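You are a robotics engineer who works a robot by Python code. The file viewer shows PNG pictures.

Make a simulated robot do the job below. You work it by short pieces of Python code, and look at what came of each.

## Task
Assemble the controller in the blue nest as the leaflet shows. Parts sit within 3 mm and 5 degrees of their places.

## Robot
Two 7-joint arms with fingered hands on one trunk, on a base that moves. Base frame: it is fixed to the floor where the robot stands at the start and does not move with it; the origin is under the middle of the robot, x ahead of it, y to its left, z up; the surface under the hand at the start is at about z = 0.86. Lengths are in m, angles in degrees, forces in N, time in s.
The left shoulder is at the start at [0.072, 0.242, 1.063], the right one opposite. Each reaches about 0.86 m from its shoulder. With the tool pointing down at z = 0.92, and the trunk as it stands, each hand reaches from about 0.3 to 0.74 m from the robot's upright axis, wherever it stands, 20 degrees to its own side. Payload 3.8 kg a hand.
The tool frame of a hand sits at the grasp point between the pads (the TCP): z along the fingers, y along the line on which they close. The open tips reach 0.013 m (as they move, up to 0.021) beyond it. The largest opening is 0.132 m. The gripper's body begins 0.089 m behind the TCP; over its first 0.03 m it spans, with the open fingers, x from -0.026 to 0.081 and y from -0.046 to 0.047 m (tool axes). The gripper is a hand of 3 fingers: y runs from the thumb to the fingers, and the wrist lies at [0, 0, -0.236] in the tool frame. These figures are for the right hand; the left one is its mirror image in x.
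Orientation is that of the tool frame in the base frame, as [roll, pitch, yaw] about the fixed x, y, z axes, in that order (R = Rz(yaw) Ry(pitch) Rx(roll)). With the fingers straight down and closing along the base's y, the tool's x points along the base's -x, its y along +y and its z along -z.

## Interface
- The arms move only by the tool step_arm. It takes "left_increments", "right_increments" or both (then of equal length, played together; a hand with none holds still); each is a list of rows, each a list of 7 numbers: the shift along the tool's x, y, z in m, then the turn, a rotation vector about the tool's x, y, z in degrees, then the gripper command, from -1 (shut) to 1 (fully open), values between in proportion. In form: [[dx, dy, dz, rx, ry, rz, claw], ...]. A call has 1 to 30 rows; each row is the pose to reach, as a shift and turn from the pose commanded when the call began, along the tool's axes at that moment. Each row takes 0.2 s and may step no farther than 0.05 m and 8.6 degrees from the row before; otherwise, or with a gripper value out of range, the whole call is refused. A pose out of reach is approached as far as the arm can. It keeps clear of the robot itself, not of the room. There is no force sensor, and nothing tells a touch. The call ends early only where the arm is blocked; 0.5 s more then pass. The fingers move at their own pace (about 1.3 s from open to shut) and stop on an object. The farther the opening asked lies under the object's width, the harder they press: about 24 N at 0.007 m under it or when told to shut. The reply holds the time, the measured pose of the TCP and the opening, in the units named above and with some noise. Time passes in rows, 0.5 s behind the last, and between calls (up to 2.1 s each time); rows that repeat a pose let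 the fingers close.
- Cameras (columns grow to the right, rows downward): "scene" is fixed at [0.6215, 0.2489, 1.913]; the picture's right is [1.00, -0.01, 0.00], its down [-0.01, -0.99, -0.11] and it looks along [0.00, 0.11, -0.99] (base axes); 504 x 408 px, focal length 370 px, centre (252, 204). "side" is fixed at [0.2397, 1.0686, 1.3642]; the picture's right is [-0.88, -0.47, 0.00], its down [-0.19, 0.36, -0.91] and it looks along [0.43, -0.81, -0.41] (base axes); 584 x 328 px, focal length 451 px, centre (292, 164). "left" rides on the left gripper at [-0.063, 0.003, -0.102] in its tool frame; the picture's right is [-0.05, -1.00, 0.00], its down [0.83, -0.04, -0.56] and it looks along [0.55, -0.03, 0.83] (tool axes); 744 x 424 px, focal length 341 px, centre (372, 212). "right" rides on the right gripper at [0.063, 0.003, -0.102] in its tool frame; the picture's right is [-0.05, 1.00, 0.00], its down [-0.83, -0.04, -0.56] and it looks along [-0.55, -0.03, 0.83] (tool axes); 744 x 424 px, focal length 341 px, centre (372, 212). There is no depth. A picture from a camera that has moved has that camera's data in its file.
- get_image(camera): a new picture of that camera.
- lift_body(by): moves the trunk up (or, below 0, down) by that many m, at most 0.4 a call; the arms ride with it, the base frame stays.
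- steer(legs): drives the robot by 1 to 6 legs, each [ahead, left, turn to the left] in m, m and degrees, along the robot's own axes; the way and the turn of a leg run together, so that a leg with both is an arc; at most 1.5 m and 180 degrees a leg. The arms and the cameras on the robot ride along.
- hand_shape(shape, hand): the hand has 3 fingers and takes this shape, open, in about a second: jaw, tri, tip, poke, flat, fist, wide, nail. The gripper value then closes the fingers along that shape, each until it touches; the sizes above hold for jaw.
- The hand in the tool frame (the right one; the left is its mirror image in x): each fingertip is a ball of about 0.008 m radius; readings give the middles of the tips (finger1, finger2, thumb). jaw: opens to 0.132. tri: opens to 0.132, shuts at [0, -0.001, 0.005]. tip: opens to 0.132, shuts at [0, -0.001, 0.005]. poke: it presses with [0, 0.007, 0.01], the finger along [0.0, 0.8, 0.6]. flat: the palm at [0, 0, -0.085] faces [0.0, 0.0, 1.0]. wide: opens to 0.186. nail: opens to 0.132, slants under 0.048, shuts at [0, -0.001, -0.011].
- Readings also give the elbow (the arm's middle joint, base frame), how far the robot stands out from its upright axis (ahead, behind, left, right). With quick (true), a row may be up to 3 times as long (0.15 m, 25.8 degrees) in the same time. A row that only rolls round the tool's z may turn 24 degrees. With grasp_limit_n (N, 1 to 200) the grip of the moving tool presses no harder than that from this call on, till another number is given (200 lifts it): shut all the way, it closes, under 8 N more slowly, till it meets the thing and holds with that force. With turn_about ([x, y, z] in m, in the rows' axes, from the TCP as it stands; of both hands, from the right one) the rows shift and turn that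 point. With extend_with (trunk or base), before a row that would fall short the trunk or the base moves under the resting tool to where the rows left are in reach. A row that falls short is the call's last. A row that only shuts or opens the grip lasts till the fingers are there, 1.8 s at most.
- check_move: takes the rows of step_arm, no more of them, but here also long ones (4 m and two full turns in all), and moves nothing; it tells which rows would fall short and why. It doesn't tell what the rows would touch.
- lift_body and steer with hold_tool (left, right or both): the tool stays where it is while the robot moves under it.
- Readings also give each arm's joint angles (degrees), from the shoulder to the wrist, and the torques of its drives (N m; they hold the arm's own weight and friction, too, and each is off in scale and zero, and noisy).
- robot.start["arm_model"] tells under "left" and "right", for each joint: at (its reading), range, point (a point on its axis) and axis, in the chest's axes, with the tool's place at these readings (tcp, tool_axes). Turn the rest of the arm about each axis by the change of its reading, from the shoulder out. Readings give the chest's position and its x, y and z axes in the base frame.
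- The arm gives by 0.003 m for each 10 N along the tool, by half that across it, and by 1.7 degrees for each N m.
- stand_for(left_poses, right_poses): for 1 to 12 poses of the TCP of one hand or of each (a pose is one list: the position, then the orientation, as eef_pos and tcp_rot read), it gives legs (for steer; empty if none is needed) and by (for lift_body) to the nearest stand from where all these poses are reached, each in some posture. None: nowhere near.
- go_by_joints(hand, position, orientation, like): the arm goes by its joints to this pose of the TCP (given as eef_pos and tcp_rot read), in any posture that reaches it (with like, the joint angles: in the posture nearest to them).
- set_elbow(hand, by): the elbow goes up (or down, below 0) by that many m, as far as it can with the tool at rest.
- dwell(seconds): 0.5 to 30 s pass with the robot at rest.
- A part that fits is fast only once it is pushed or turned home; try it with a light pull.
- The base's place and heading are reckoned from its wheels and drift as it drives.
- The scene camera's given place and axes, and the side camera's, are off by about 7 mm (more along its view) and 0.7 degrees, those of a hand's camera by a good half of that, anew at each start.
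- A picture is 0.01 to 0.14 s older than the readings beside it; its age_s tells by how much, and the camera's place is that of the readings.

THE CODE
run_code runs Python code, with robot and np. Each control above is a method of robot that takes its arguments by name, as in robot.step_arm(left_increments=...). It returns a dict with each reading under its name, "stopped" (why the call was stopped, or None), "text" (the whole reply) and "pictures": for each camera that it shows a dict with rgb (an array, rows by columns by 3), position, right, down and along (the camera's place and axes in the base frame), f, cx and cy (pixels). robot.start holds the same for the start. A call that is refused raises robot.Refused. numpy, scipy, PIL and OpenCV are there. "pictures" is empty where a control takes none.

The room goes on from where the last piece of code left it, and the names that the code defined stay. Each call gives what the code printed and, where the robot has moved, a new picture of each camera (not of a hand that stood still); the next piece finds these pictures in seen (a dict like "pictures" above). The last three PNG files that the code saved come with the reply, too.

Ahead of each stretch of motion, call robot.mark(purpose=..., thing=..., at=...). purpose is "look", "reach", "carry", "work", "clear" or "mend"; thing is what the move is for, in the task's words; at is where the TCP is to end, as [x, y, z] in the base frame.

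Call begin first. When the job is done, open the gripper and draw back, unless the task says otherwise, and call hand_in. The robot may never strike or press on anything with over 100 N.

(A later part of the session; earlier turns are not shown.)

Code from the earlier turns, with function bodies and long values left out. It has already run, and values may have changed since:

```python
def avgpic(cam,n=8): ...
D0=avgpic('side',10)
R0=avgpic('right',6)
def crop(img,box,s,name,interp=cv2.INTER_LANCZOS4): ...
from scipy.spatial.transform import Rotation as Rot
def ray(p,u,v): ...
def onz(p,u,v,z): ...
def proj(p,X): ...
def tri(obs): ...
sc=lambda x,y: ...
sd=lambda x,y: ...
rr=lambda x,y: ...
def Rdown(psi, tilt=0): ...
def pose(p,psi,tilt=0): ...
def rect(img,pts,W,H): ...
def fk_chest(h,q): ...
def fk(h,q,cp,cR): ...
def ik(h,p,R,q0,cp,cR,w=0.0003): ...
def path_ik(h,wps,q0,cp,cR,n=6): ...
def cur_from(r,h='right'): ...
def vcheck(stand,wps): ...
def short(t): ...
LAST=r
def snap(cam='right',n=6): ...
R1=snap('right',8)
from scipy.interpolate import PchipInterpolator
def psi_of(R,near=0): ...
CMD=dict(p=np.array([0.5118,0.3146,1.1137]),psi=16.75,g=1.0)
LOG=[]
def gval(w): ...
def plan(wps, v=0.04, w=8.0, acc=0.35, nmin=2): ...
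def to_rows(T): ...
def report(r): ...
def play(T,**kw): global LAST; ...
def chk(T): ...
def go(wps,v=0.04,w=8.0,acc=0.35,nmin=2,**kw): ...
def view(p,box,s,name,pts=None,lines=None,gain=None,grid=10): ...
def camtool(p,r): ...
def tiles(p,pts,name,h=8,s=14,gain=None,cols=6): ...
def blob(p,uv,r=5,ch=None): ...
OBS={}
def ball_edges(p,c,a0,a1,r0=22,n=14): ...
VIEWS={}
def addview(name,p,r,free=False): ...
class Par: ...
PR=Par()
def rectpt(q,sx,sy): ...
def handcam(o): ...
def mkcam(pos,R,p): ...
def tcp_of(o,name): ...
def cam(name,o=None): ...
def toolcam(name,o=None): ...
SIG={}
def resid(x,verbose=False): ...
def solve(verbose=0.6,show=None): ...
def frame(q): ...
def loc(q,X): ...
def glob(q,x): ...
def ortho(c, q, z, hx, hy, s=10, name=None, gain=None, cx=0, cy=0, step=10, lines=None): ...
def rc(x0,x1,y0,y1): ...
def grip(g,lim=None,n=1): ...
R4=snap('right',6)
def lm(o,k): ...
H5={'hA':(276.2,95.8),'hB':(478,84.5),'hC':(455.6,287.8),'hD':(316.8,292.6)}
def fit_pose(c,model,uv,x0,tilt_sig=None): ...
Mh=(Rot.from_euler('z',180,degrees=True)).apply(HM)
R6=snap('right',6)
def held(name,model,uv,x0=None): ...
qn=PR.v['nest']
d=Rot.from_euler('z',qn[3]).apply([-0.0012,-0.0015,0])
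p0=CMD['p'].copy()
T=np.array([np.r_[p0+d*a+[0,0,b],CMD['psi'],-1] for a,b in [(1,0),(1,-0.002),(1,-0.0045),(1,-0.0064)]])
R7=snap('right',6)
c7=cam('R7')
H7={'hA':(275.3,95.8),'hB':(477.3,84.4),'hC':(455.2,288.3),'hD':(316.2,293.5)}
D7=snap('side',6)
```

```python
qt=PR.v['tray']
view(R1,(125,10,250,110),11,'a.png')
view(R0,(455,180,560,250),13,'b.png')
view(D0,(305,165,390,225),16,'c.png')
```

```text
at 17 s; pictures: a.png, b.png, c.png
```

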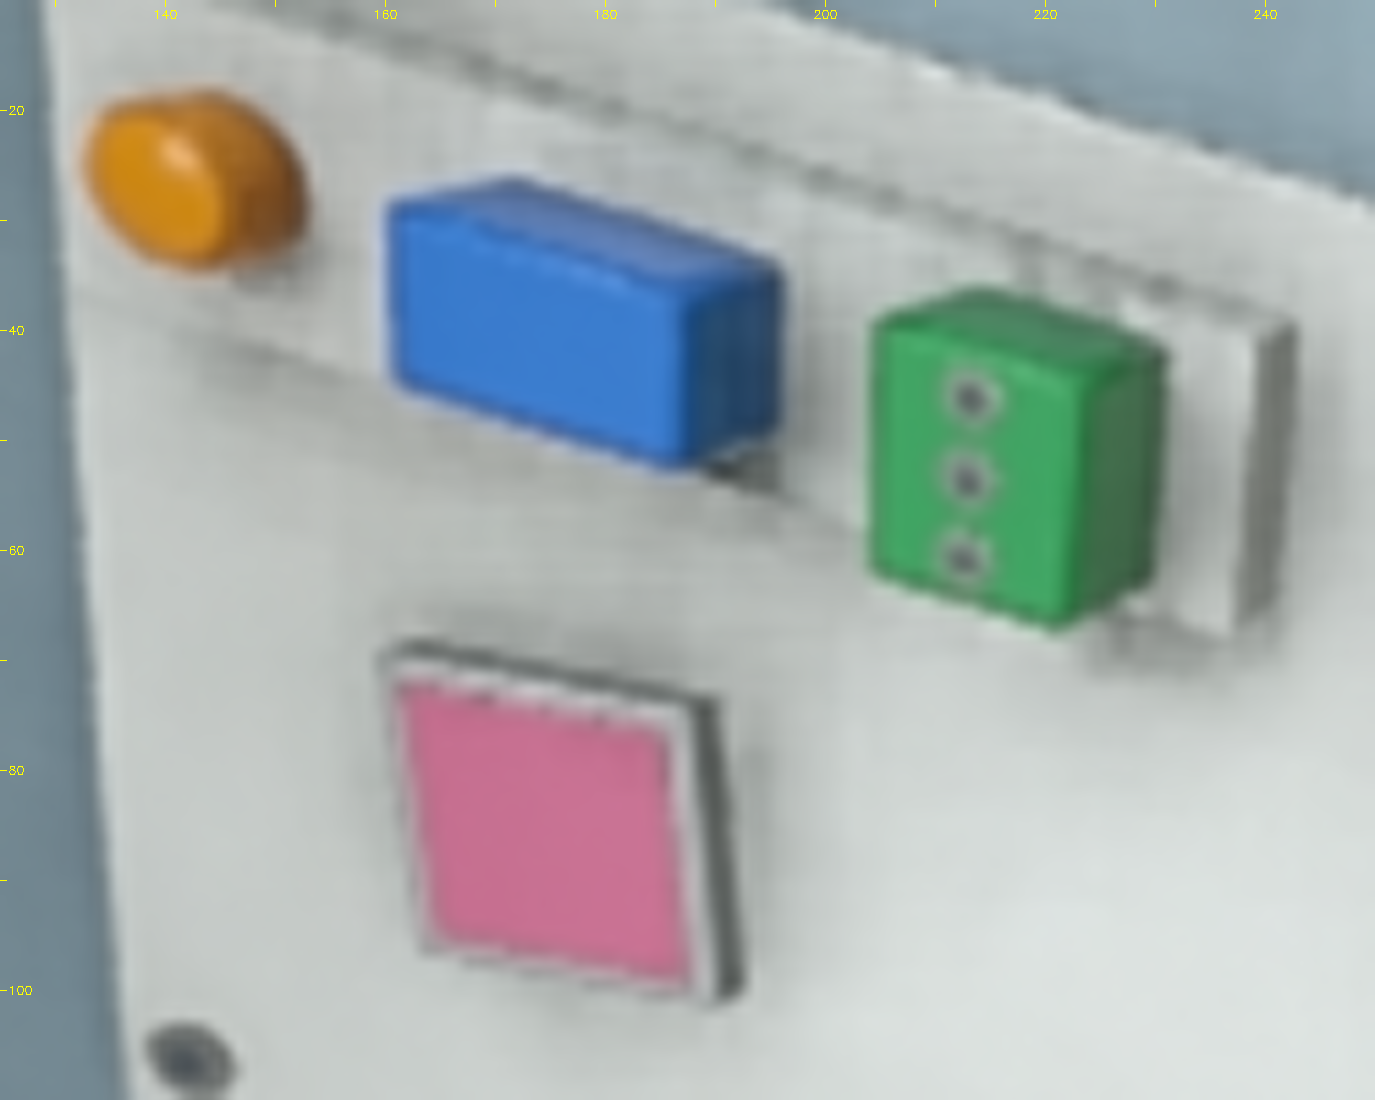

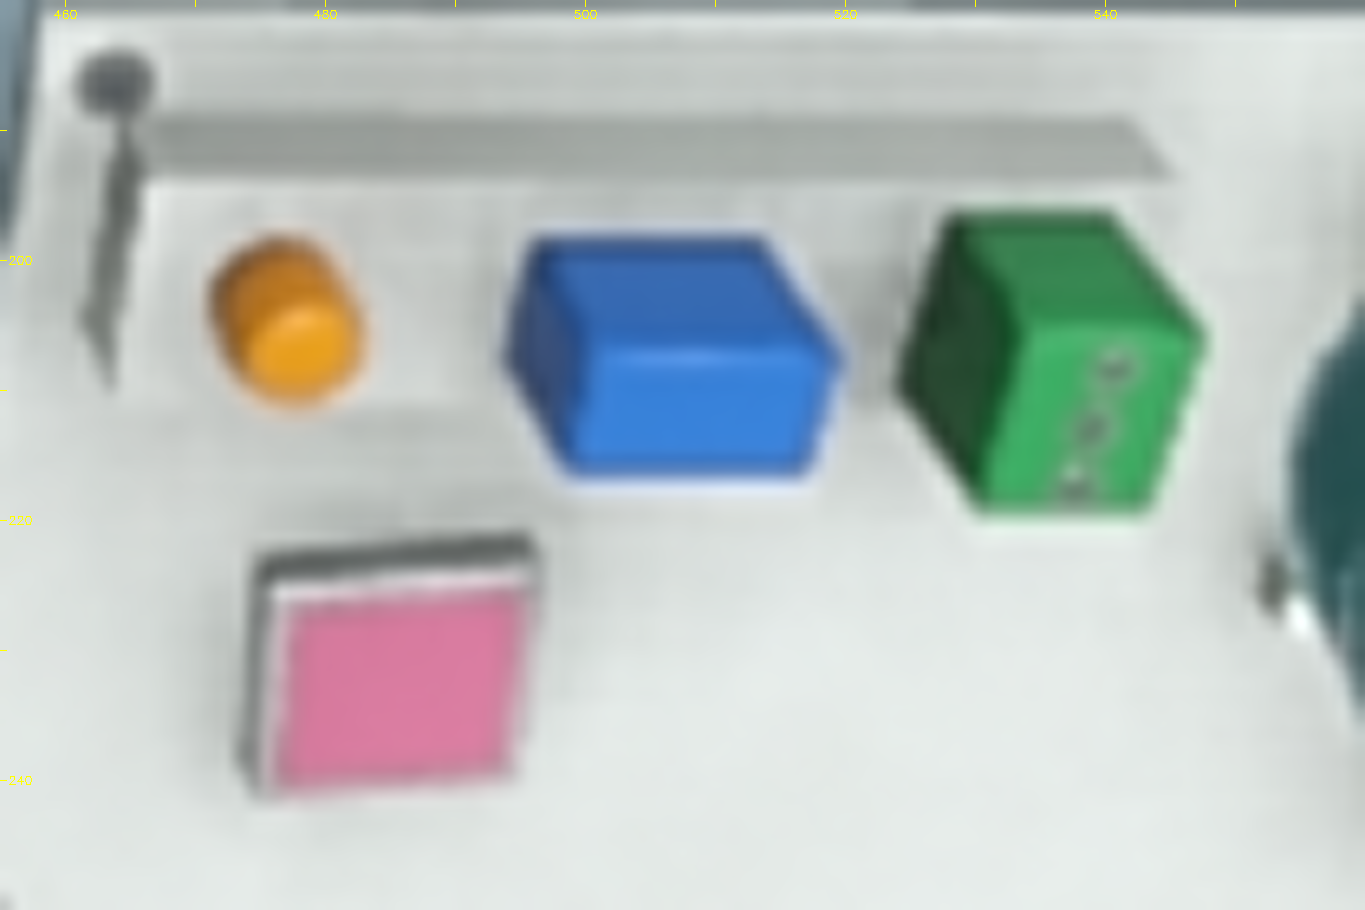

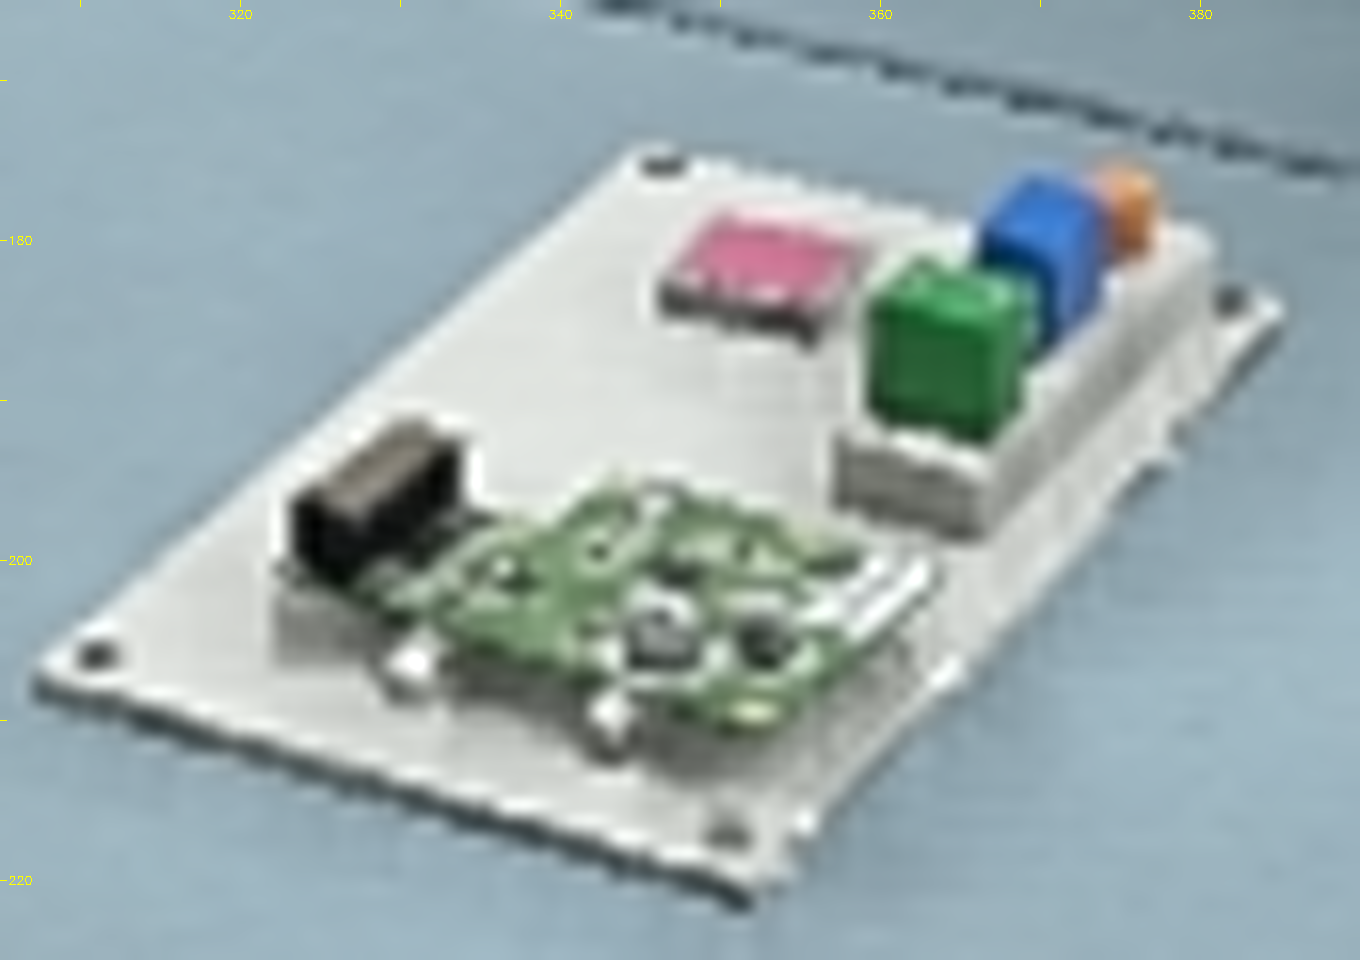

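```python
c0,c1,cD,cS=cam('R0'),cam('R1'),cam('D0'),cam('S0')
A=lambda x,y:(c1,125+x/11,10+y/11); B=lambda x,y:(c0,455+x/13,180+y/13); C=lambda x,y:(cD,305+x/16,165+y/16)
pts=dict(pinkNR=[A(393,683),B(288,604)],pinkNL=[A(668,730),B(526,588)],pinkFL=[A(694,995),B(512,776)],pinkFR=[A(434,944),B(273,796)],
 plateNL=[A(690,708),B(543,562)],plateNR=[A(378,658),B(271,586)],plateFL=[A(716,1010),C(657,283)],botNL=[A(718,698),B(531,534)],botNR=[A(396,637),B(255,552)],
 g_s1=[A(971,398),B(1114,368)],g_s2=[A(967,479),B(1092,430)],g_s3=[A(963,559),B(1074,488)],
 g_FL=[A(1068,636),B(1150,518)],g_FR=[A(866,575),B(976,518)],g_NL=[A(1086,378),B(1212,330)],g_NR=[A(870,320),B(1020,328)],g_bNL=[A(1172,345),B(1112,208)],
 b_FL=[A(686,473),B(808,478)],b_FR=[A(390,384),B(568,478)],b_NL=[A(684,292),B(847,350)],b_NR=[A(385,203),B(592,350)],b_bNL=[A(787,263),B(765,234)],
 o_top=[A(158,183),B(303,352)],blockNL=[A(1256,338),B(1178,180),C(985,480)],blockbNL=[A(1298,322),B(1130,117)])
TP={}
for k,o in pts.items():
    X,e=tri(o); TP[k]=X; print(k,X,np.round(loc(qt,X)*1000,1),e)
ortho(c1,qt,0.8765,55,100,7,'a.png')
view(R1,(250,35,340,150),11,'b.png')
```

```text
pinkNR [0.561  0.1158 0.8757] [  4.7 -70.2   6.9] [array([ 0.2, -0.4]), array([-0.1,  0.3])]
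pinkNL [0.5599 0.1383 0.8754] [  2.4 -47.9   6.6] [array([-0.,  0.]), array([ 0., -0.])]
pinkFL [0.5824 0.1398 0.8762] [ 24.7 -45.    7.3] [array([ 0.2, -0.2]), array([-0.1,  0.2])]
pinkFR [0.5837 0.1171 0.8758] [ 27.3 -67.7   7. ] [array([ 0., -0.]), array([-0.,  0.])]
plateNL [0.5578 0.1398 0.8744] [  0.2 -46.4   5.6] [array([ 0., -0.]), array([-0.,  0.])]
plateNR [0.5595 0.1142 0.8748] [  3.3 -71.9   6. ] [array([ 0.2, -0.4]), array([-0.1,  0.3])]
plateFL [0.5843 0.1404 0.8737] [ 26.6 -44.4   4.8] [array([-0. , -0.3]), array([-0.1, -0. ])]
botNL [0.5579 0.1401 0.8697] [  0.2 -46.1   0.8] [array([ 0., -0.]), array([-0.,  0.])]
botNR [0.5586 0.1137 0.8704] [  2.5 -72.5   1.6] [array([ 0.3, -0.4]), array([-0.1,  0.4])]
g_s1 [0.5206 0.1743 0.9011] [-39.  -14.2  32.3] [array([ 0.1, -0.2]), array([-0.1,  0.1])]
g_s2 [0.5267 0.1738 0.9011] [-32.9 -14.3  32.3] [array([ 0., -0.]), array([-0.,  0.])]
g_s3 [0.5327 0.1735 0.9012] [-26.9 -14.3  32.4] [array([ 0., -0.]), array([-0.,  0.])]
g_FL [0.5368 0.1812 0.9004] [-23.2  -6.3  31.6] [array([ 0., -0.]), array([-0.,  0.])]
g_FR [0.5358 0.1659 0.9008] [-23.4 -21.7  32. ] [array([ 0. , -0.1]), array([-0. ,  0.1])]
g_NL [0.5176 0.1823 0.9   ] [-42.5  -6.3  31.2] [array([-0.1,  0.1]), array([ 0. , -0.1])]
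g_NR [0.5171 0.1663 0.8996] [-42.  -22.4  30.8] [array([ 0.1, -0.2]), array([-0.1,  0.2])]
g_bNL [0.5176 0.182  0.88  ] [-42.4  -6.6  11.1] [array([ 0., -0.]), array([-0.,  0.])]
b_FL [0.532  0.1515 0.8989] [-26.3 -36.2  30. ] [array([-0.,  0.]), array([ 0., -0.])]
b_FR [0.5304 0.1303 0.9   ] [-26.6 -57.6  31.1] [array([ 0.1, -0.2]), array([-0.1,  0.1])]
b_NL [0.5187 0.1523 0.8992] [-39.6 -36.3  30.4] [array([ 0. , -0.1]), array([-0.,  0.])]
b_NR [0.5178 0.1306 0.8992] [-39.3 -57.9  30.3] [array([ 0.1, -0.1]), array([-0. ,  0.1])]
b_bNL [0.5188 0.1519 0.8801] [-39.5 -36.7  11.3] [array([ 0.1, -0.1]), array([-0. ,  0.1])]
o_top [0.5224 0.1091 0.8903] [-33.4 -79.2  21.5] [array([ 0. , -0.1]), array([-0. ,  0.1])]
blockNL [0.5155 0.188  0.8787] [-44.8  -0.8   9.9] [array([-0.3, -0.3]), array([ 0.1, -0.2]), array([-0.2, -0. ])]
blockbNL [0.5158 0.1882 0.8676] [-44.6  -0.5  -1.2] [array([ 0. , -0.1]), array([-0. ,  0.1])]
at 17 s; pictures: a.png, b.png
```

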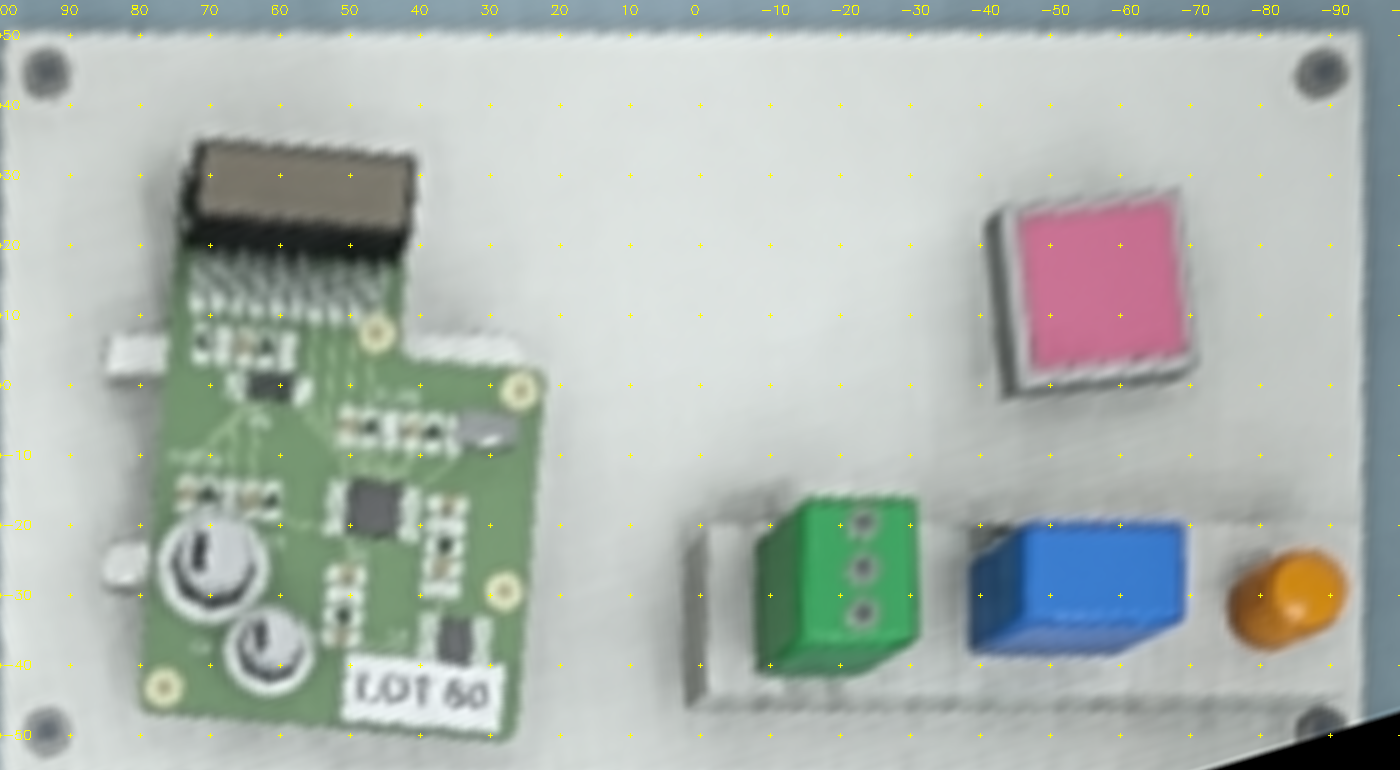

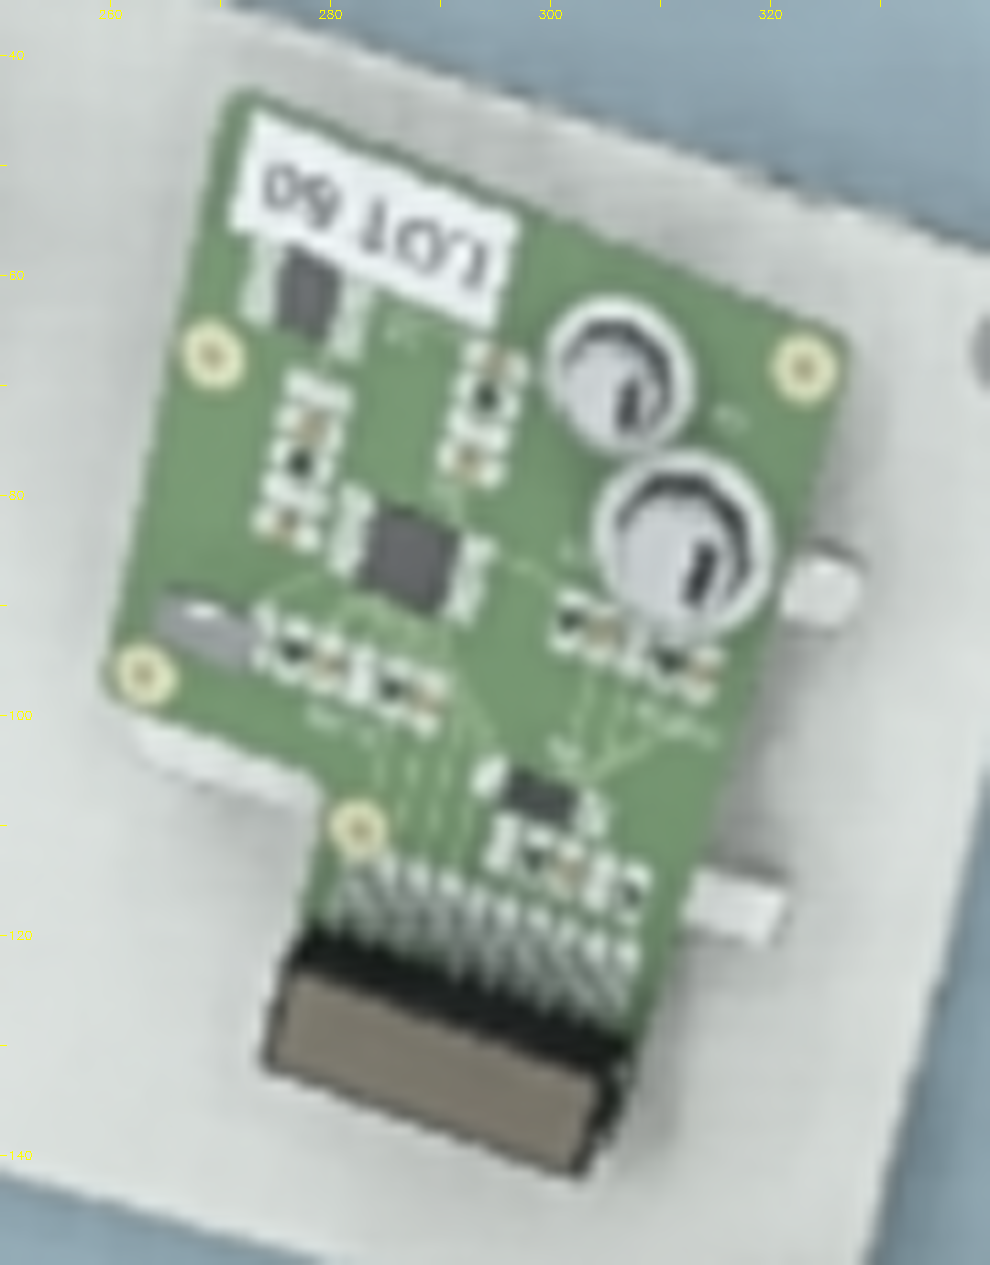

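```python
tc=toolcam('R1')
def onx(c,u,v,x):
    o,d=ray(c,u,v); return o+d*(x-o[0])/d[0]
for n,(fd,fp,td,tp) in dict(R1=((634,169),(679,241),(151,222),(131,291)),R2=((590,169),(684,243),(204,219),(113,297)),R4=((551,165),(651,234),(242,217),(133,290))).items():
    tips=VIEWS[n]['tips']
    for w in (0.009,0.011):
        a=onx(tc,*fd,0.012+w);b=onx(tc,*fp,0.012+w+0.001);c=onx(tc,*td,w);d=onx(tc,*tp,w+0.001)
        sl=lambda t,k:(round(np.degrees(np.arctan2(abs(k[1])-abs(t[1]),t[2]-k[2])),1),round(1000*np.hypot(k[1]-t[1],k[2]-t[2]),1))
        print(n,w,'finger',a[1:]*1000,b[1:]*1000,sl(tips[0],a),sl(a,b),'thumb',c[1:]*1000,d[1:]*1000,sl(tips[2],c),sl(c,d))
view(R1,(60,120,744,424),2,'a.png')
view(R4,(60,120,744,424),2,'b.png')
```

```text
R1 0.009 finger [ 69.1608 -18.905 ] [ 57.2542 -51.269 ] (np.float64(-11.6), np.float64(24.0)) (np.float64(-20.2), np.float64(34.5)) thumb [-72.6748 -17.0799] [-60.0525 -47.5814] (np.float64(-8.2), np.float64(21.8)) (np.float64(-22.5), np.float64(33.0))
R1 0.011 finger [ 66.1131 -22.6478] [ 54.6733 -53.6409] (np.float64(-16.1), np.float64(28.4)) (np.float64(-20.3), np.float64(33.0)) thumb [-70.1517 -20.1049] [-57.9316 -49.58  ] (np.float64(-12.9), np.float64(25.2)) (np.float64(-22.5), np.float64(31.9))
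R2 0.009 finger [ 57.9047 -17.7424] [ 57.7216 -51.9214] (np.float64(19.6), np.float64(23.6)) (np.float64(-0.3), np.float64(34.2)) thumb [-56.0195 -16.638 ] [-63.2689 -49.2961] (np.float64(8.8), np.float64(21.0)) (np.float64(12.5), np.float64(33.5))
R2 0.011 finger [ 55.352  -21.5363] [ 55.1197 -54.2639] (np.float64(11.6), np.float64(26.6)) (np.float64(-0.4), np.float64(32.7)) thumb [-54.0758 -19.6783] [-61.0341 -51.234 ] (np.float64(3.1), np.float64(23.8)) (np.float64(12.4), np.float64(32.3))
R4 0.009 finger [ 48.7143 -14.2028] [ 53.5805 -48.7663] (np.float64(36.2), np.float64(23.9)) (np.float64(8.0), np.float64(34.9)) thumb [-44.0841 -16.4076] [-59.7541 -47.2785] (np.float64(20.5), np.float64(22.8)) (np.float64(26.9), np.float64(34.6))
R4 0.011 finger [ 46.5657 -18.1524] [ 51.1648 -51.2507] (np.float64(27.2), np.float64(26.2)) (np.float64(7.9), np.float64(33.4)) thumb [-42.5556 -19.456 ] [-57.6438 -49.2878] (np.float64(14.8), np.float64(25.2)) (np.float64(26.8), np.float64(33.4))
at 17 s; pictures: a.png, b.png
```

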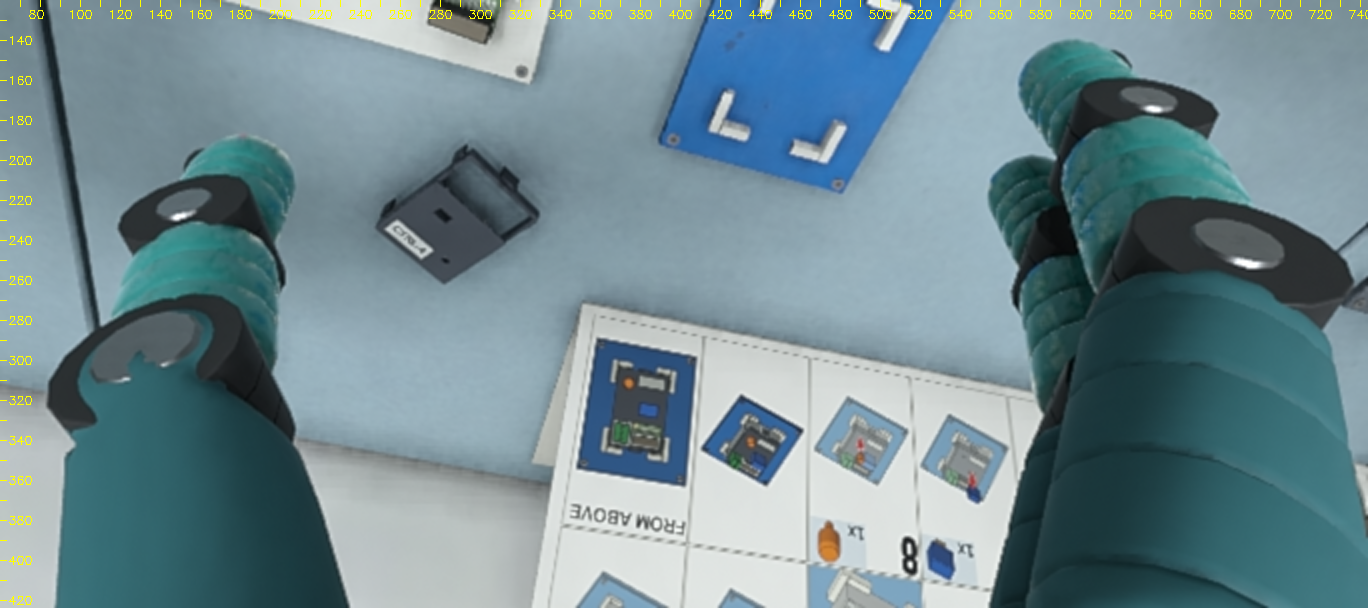

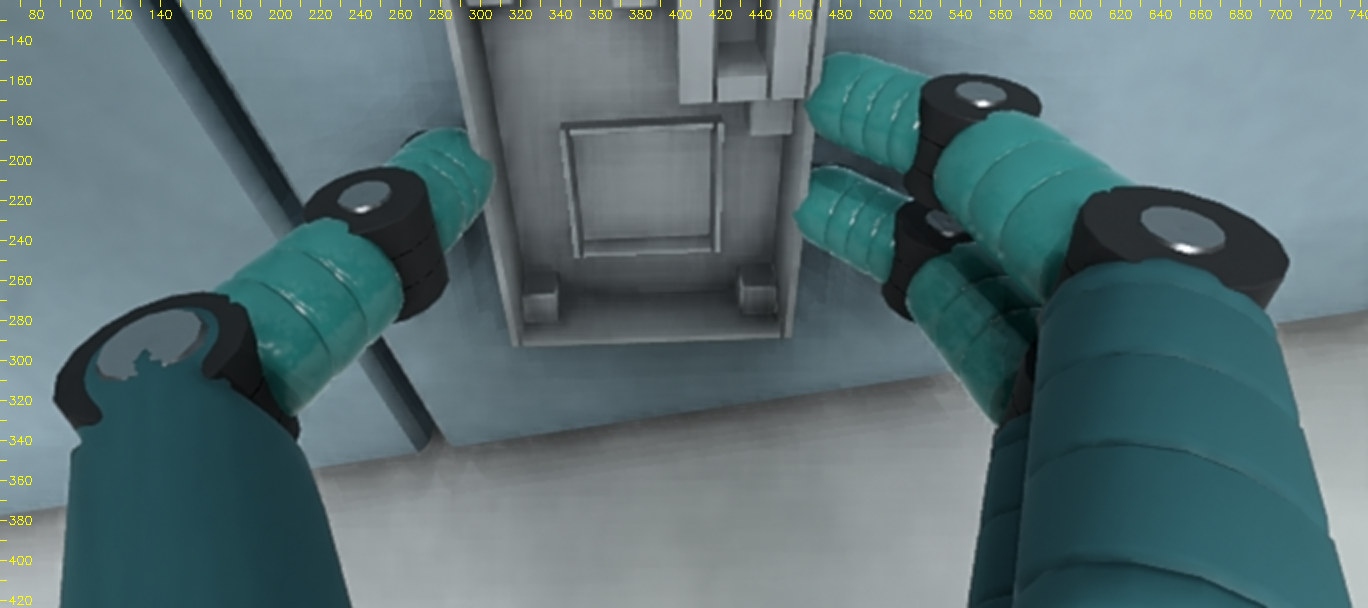

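```python
CMD['tilt']=0.0
def plan(wps,v=0.04,w=8.0,acc=0.35,nmin=2):
    K=[np.r_[CMD['p'],CMD['psi'],CMD['g'],CMD['tilt']]]
    for wp in wps:
        p,s,g=wp[:3]; t=wp[3] if len(wp)>3 else None
        K.append(np.r_[p,K[-1][3] if s is None else s,K[-1][4] if g is None else g,K[-1][5] if t is None else t])
    K=np.array(K)
    def dist(K): 
        d=np.diff(K,axis=0); return np.maximum(np.linalg.norm(d[:,:3],axis=1)/v,np.hypot(d[:,3],d[:,5])/w)
    u=np.r_[0,np.cumsum(np.maximum(dist(K),1e-3)**0.75)]
    f=PchipInterpolator(u,K) if len(K)>2 else (lambda t:K[0]+np.outer(t/u[-1],K[1]-K[0]))
    D=f(np.linspace(0,u[-1],600))
    s=np.r_[0,np.cumsum(np.maximum(dist(D),1e-9))];L=s[-1]
    n=max(nmin,int(np.ceil(L)))
    while True:
        k=np.arange(n); vel=np.minimum(1,np.minimum((k+1)*acc,(n-k)*acc))
        if vel.sum()>=L: break
        n+=1
    ss=np.cumsum(vel)/vel.sum()*L
    return np.stack([np.interp(ss,s,D[:,i]) for i in range(6)],1)
def to_rows(T):
    R0_=Rdown(CMD['psi'],CMD['tilt']); rows=[]
    for t in T:
        if CMD['tilt']==0 and t[5]==0: rv=[0.,0.,float(-(t[3]-CMD['psi']))]
        else: rv=list(map(float,(R0_.inv()*Rdown(t[3],t[5])).as_rotvec(degrees=True)))
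        rows.append([*map(float,R0_.inv().apply(t[:3]-CMD['p'])),*rv,float(np.clip(t[4],-1,1))])
    return rows
def report(r):
    p,R=cur_from(r); e=(R*Rdown(CMD['psi'],CMD['tilt']).inv()).as_rotvec(degrees=True)
    print('t',r['time_s'],'stopped',r['stopped'],'pos',p,'err mm',np.round((p-CMD['p'])*1000,1),'psi %.2f tilt %.1f'%(CMD['psi'],CMD['tilt']),'rot err',np.round(e,2),'gap',r['right_finger_gap'])
    print('   q',r['right_joint angles'],'tau',r['right_joint torques'],'tips',r['right_fingertips'])
def play(T,**kw):
    global LAST
    for i in range(0,len(T),30):
        t=T[i:i+30]
        r=robot.step_arm(right_increments=to_rows(t),**kw)
        CMD.update(p=t[-1,:3].copy(),psi=float(t[-1,3]),g=float(t[-1,4]),tilt=float(t[-1,5])); LAST=r
        LOG.append((dict(CMD),{k:v for k,v in r.items() if k!='pictures'}))
        report(r)
        if r['stopped']: print(r['text']); break
    return r
def row(p=None,psi=None,g=None,tilt=None):
    return np.r_[CMD['p'] if p is None else p,CMD['psi'] if psi is None else psi,CMD['g'] if g is None else g,CMD['tilt'] if tilt is None else tilt]
def grip(g,lim=None,n=1):
    return play(np.array([row(g=g)]*n),**({'grasp_limit_n':lim} if lim else {}))
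p0=CMD['p'].copy()
robot.mark(purpose="clear",thing="grey housing base",at=list(map(float,p0+[0,0,0.04])))
go_=gval(0.078)
r=play(np.array([row(g=go_),row(p0+[0,0,0.008],g=go_),row(p0+[0,0,0.024],g=go_),row(p0+[0,-0.002,0.04],g=go_)]))
R8=snap('right',6); addview('R8',R8,LAST)
tgt=np.array([0.574,0.128,0.955])
robot.mark(purpose="reach",thing="pink thermal pad",at=list(map(float,tgt)))
wps=[([0.574,0.29,0.965],50,0.6),(tgt,-86.5,1.0)]
try: r=go(wps,v=0.04,w=21)
except robot.Refused as e:
    print('refused',e)
```

```text
t 18.6 stopped None pos [0.5744 0.4226 0.9238] err mm [-0.4 -0.2 -0.3] psi 176.59 tilt 0.0 rot err [-0.1   0.01  0.11] gap 0.0773
   q [122.1, 27.0, -70.2, 84.6, 96.3, -96.1, -165.1] tau [16.94, 3.63, 5.69, -0.7, 0.01, 0.06, 0.0] tips [[0.0123, 0.0471, 0.0045], [-0.0132, 0.047, 0.0056], [0.0, -0.0476, 0.0047]]
R8 cam-vs-tcp mm [-0.71  1.9   0.79] [ 0.02 -0.01 -0.09]
15 rows
refused row 2 steps farther than a row can; nothing moved
at 19 s; pictures: scene, right, side
```

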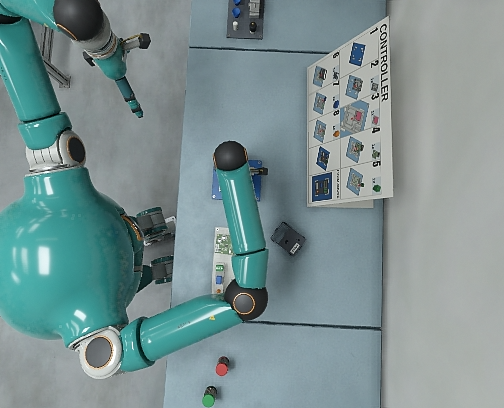

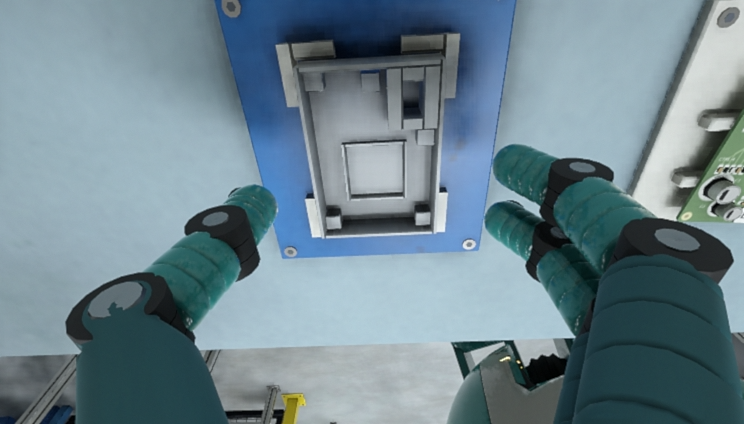

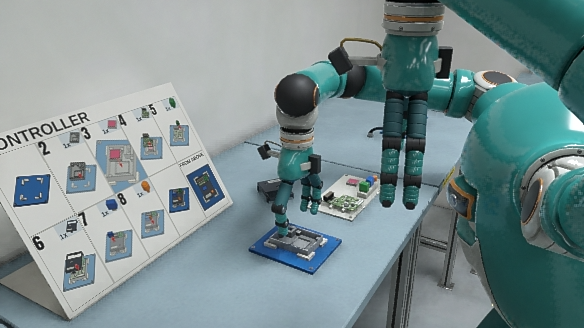

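```python
r=robot.hand_shape(shape="tip",hand="right"); LAST=r; CMD['g']=1.0; report(r)
tgt=np.array([0.574,0.128,0.935])
robot.mark(purpose="reach",thing="pink thermal pad",at=list(map(float,tgt)))
wps=[([0.574,0.29,0.965],50,0.2),(tgt,-86.5,gval(0.036))]
r=go(wps,v=0.04,w=13,quick=True)
R9=snap('right',6); addview('R9',R9,LAST)
view(R9,(0,0,744,424),2,'a.png')
D9=snap('side',6); view(D9,(290,100,410,225),9,'b.png')
```

```text
t 19.5 stopped None pos [0.5741 0.4226 0.9239] err mm [-0.7 -0.2 -0.2] psi 176.59 tilt 0.0 rot err [-0.1   0.01  0.11] gap 0.1302
   q [122.1, 27.0, -70.2, 84.7, 96.3, -96.1, -165.0] tau [16.49, 3.28, 5.7, -0.35, 0.02, 0.09, 0.02] tips [[0.0118, 0.0724, 0.0053], [-0.0117, 0.0728, 0.0054], [0.0003, -0.0739, 0.0042]]
23 rows
t 24.6 stopped None pos [0.5752 0.1276 0.9321] err mm [ 1.2 -0.4 -2.9] psi -86.50 tilt 0.0 rot err [0.1  0.01 0.  ] gap 0.0348
   q [129.2, 84.2, -86.7, 132.8, 109.0, -82.9, 87.9] tau [9.85, 0.66, 4.73, -1.78, 0.09, 0.04, -0.02] tips [[0.0121, 0.0253, 0.0061], [-0.0116, 0.0263, 0.0056], [0.0001, -0.026, 0.0036]]
R9 cam-vs-tcp mm [-1.49  0.5   1.86] [-0.06 -0.01 -0.07]
at 25 s; pictures: scene, right, side, a.png, b.png
```

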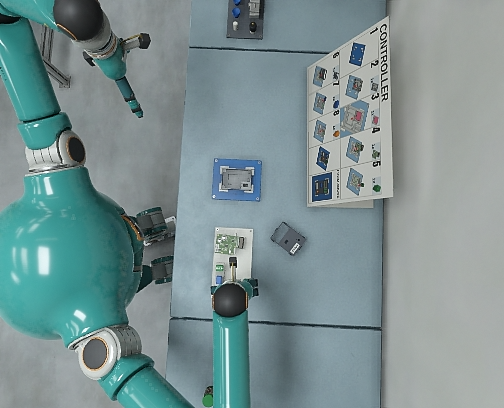

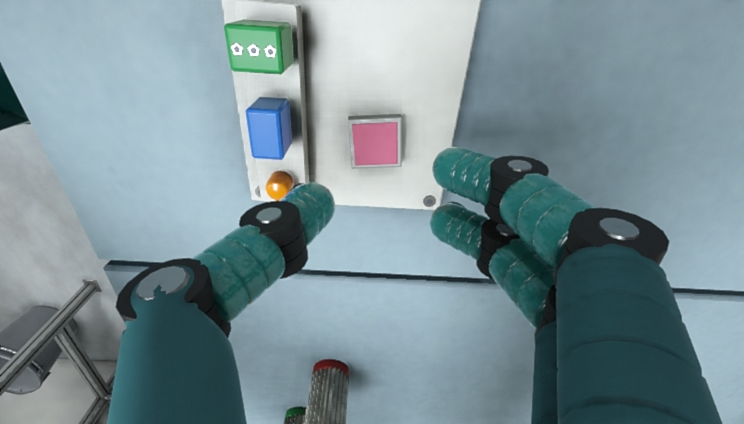

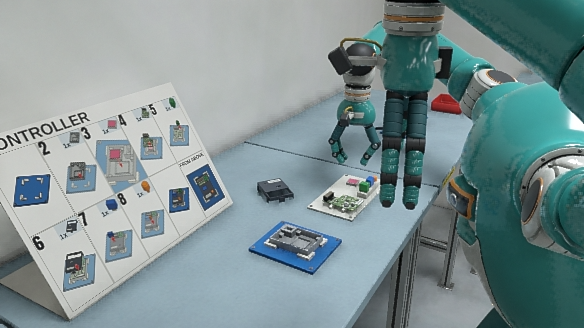

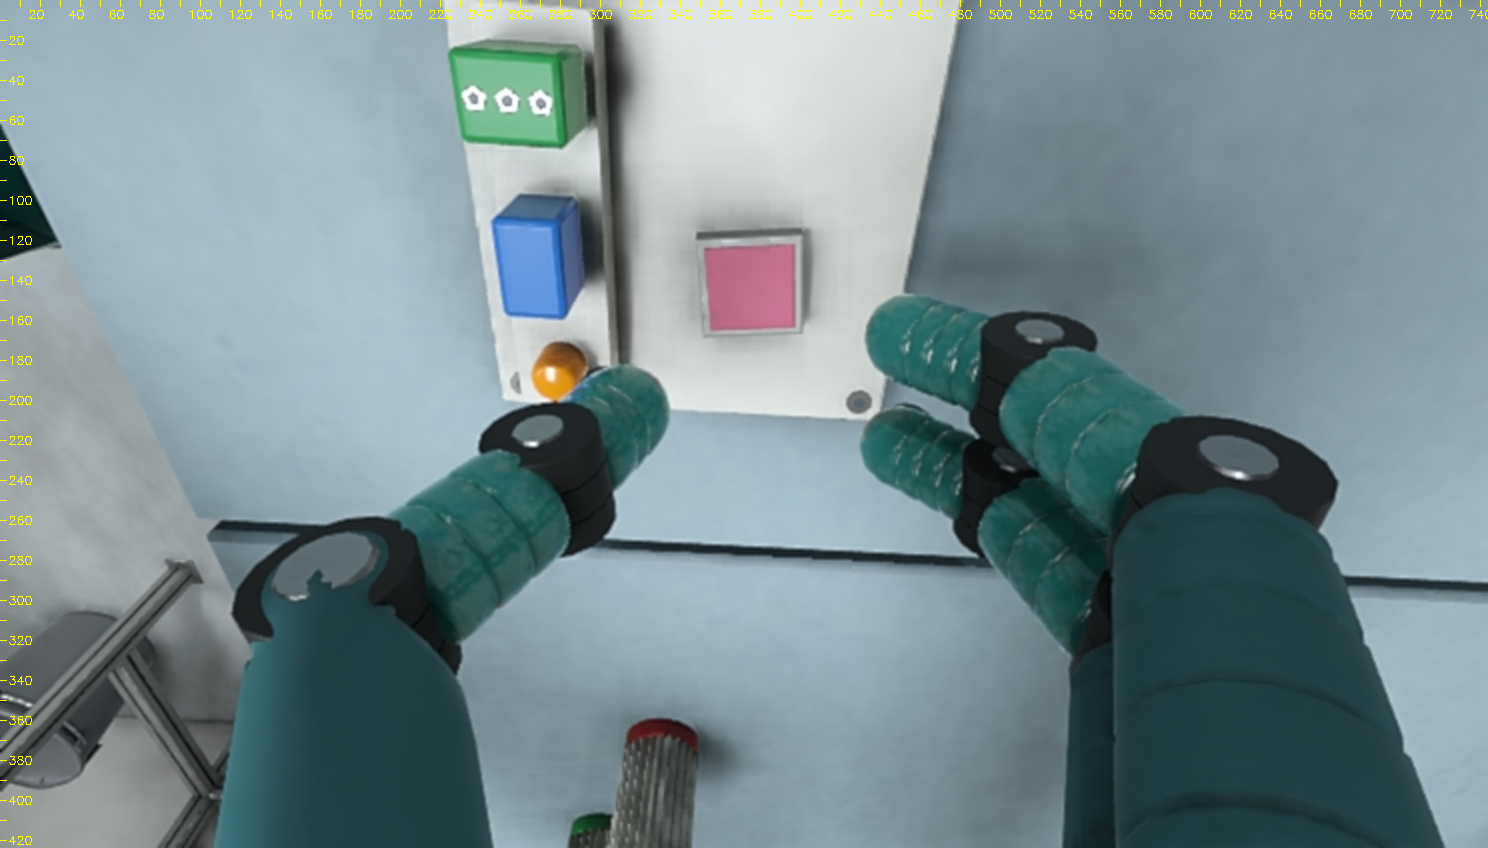

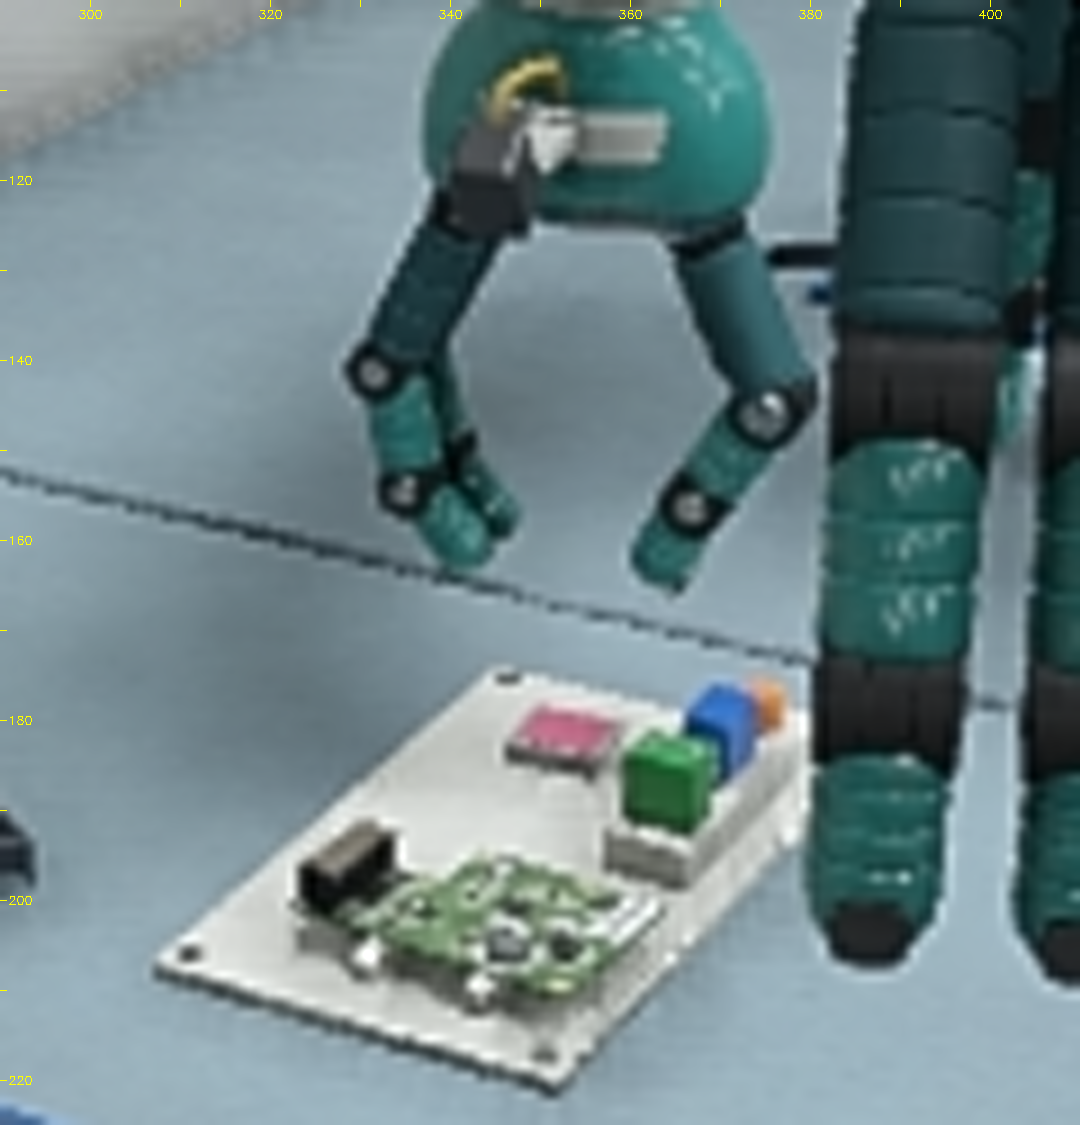

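```python
view(R9,(335,100,445,215),10,'a.png')
view(R9,(215,10,325,210),7,'b.png')
view(R8,(270,25,470,265),6,'c.png')
```

```text
at 25 s; pictures: a.png, b.png, c.png
```

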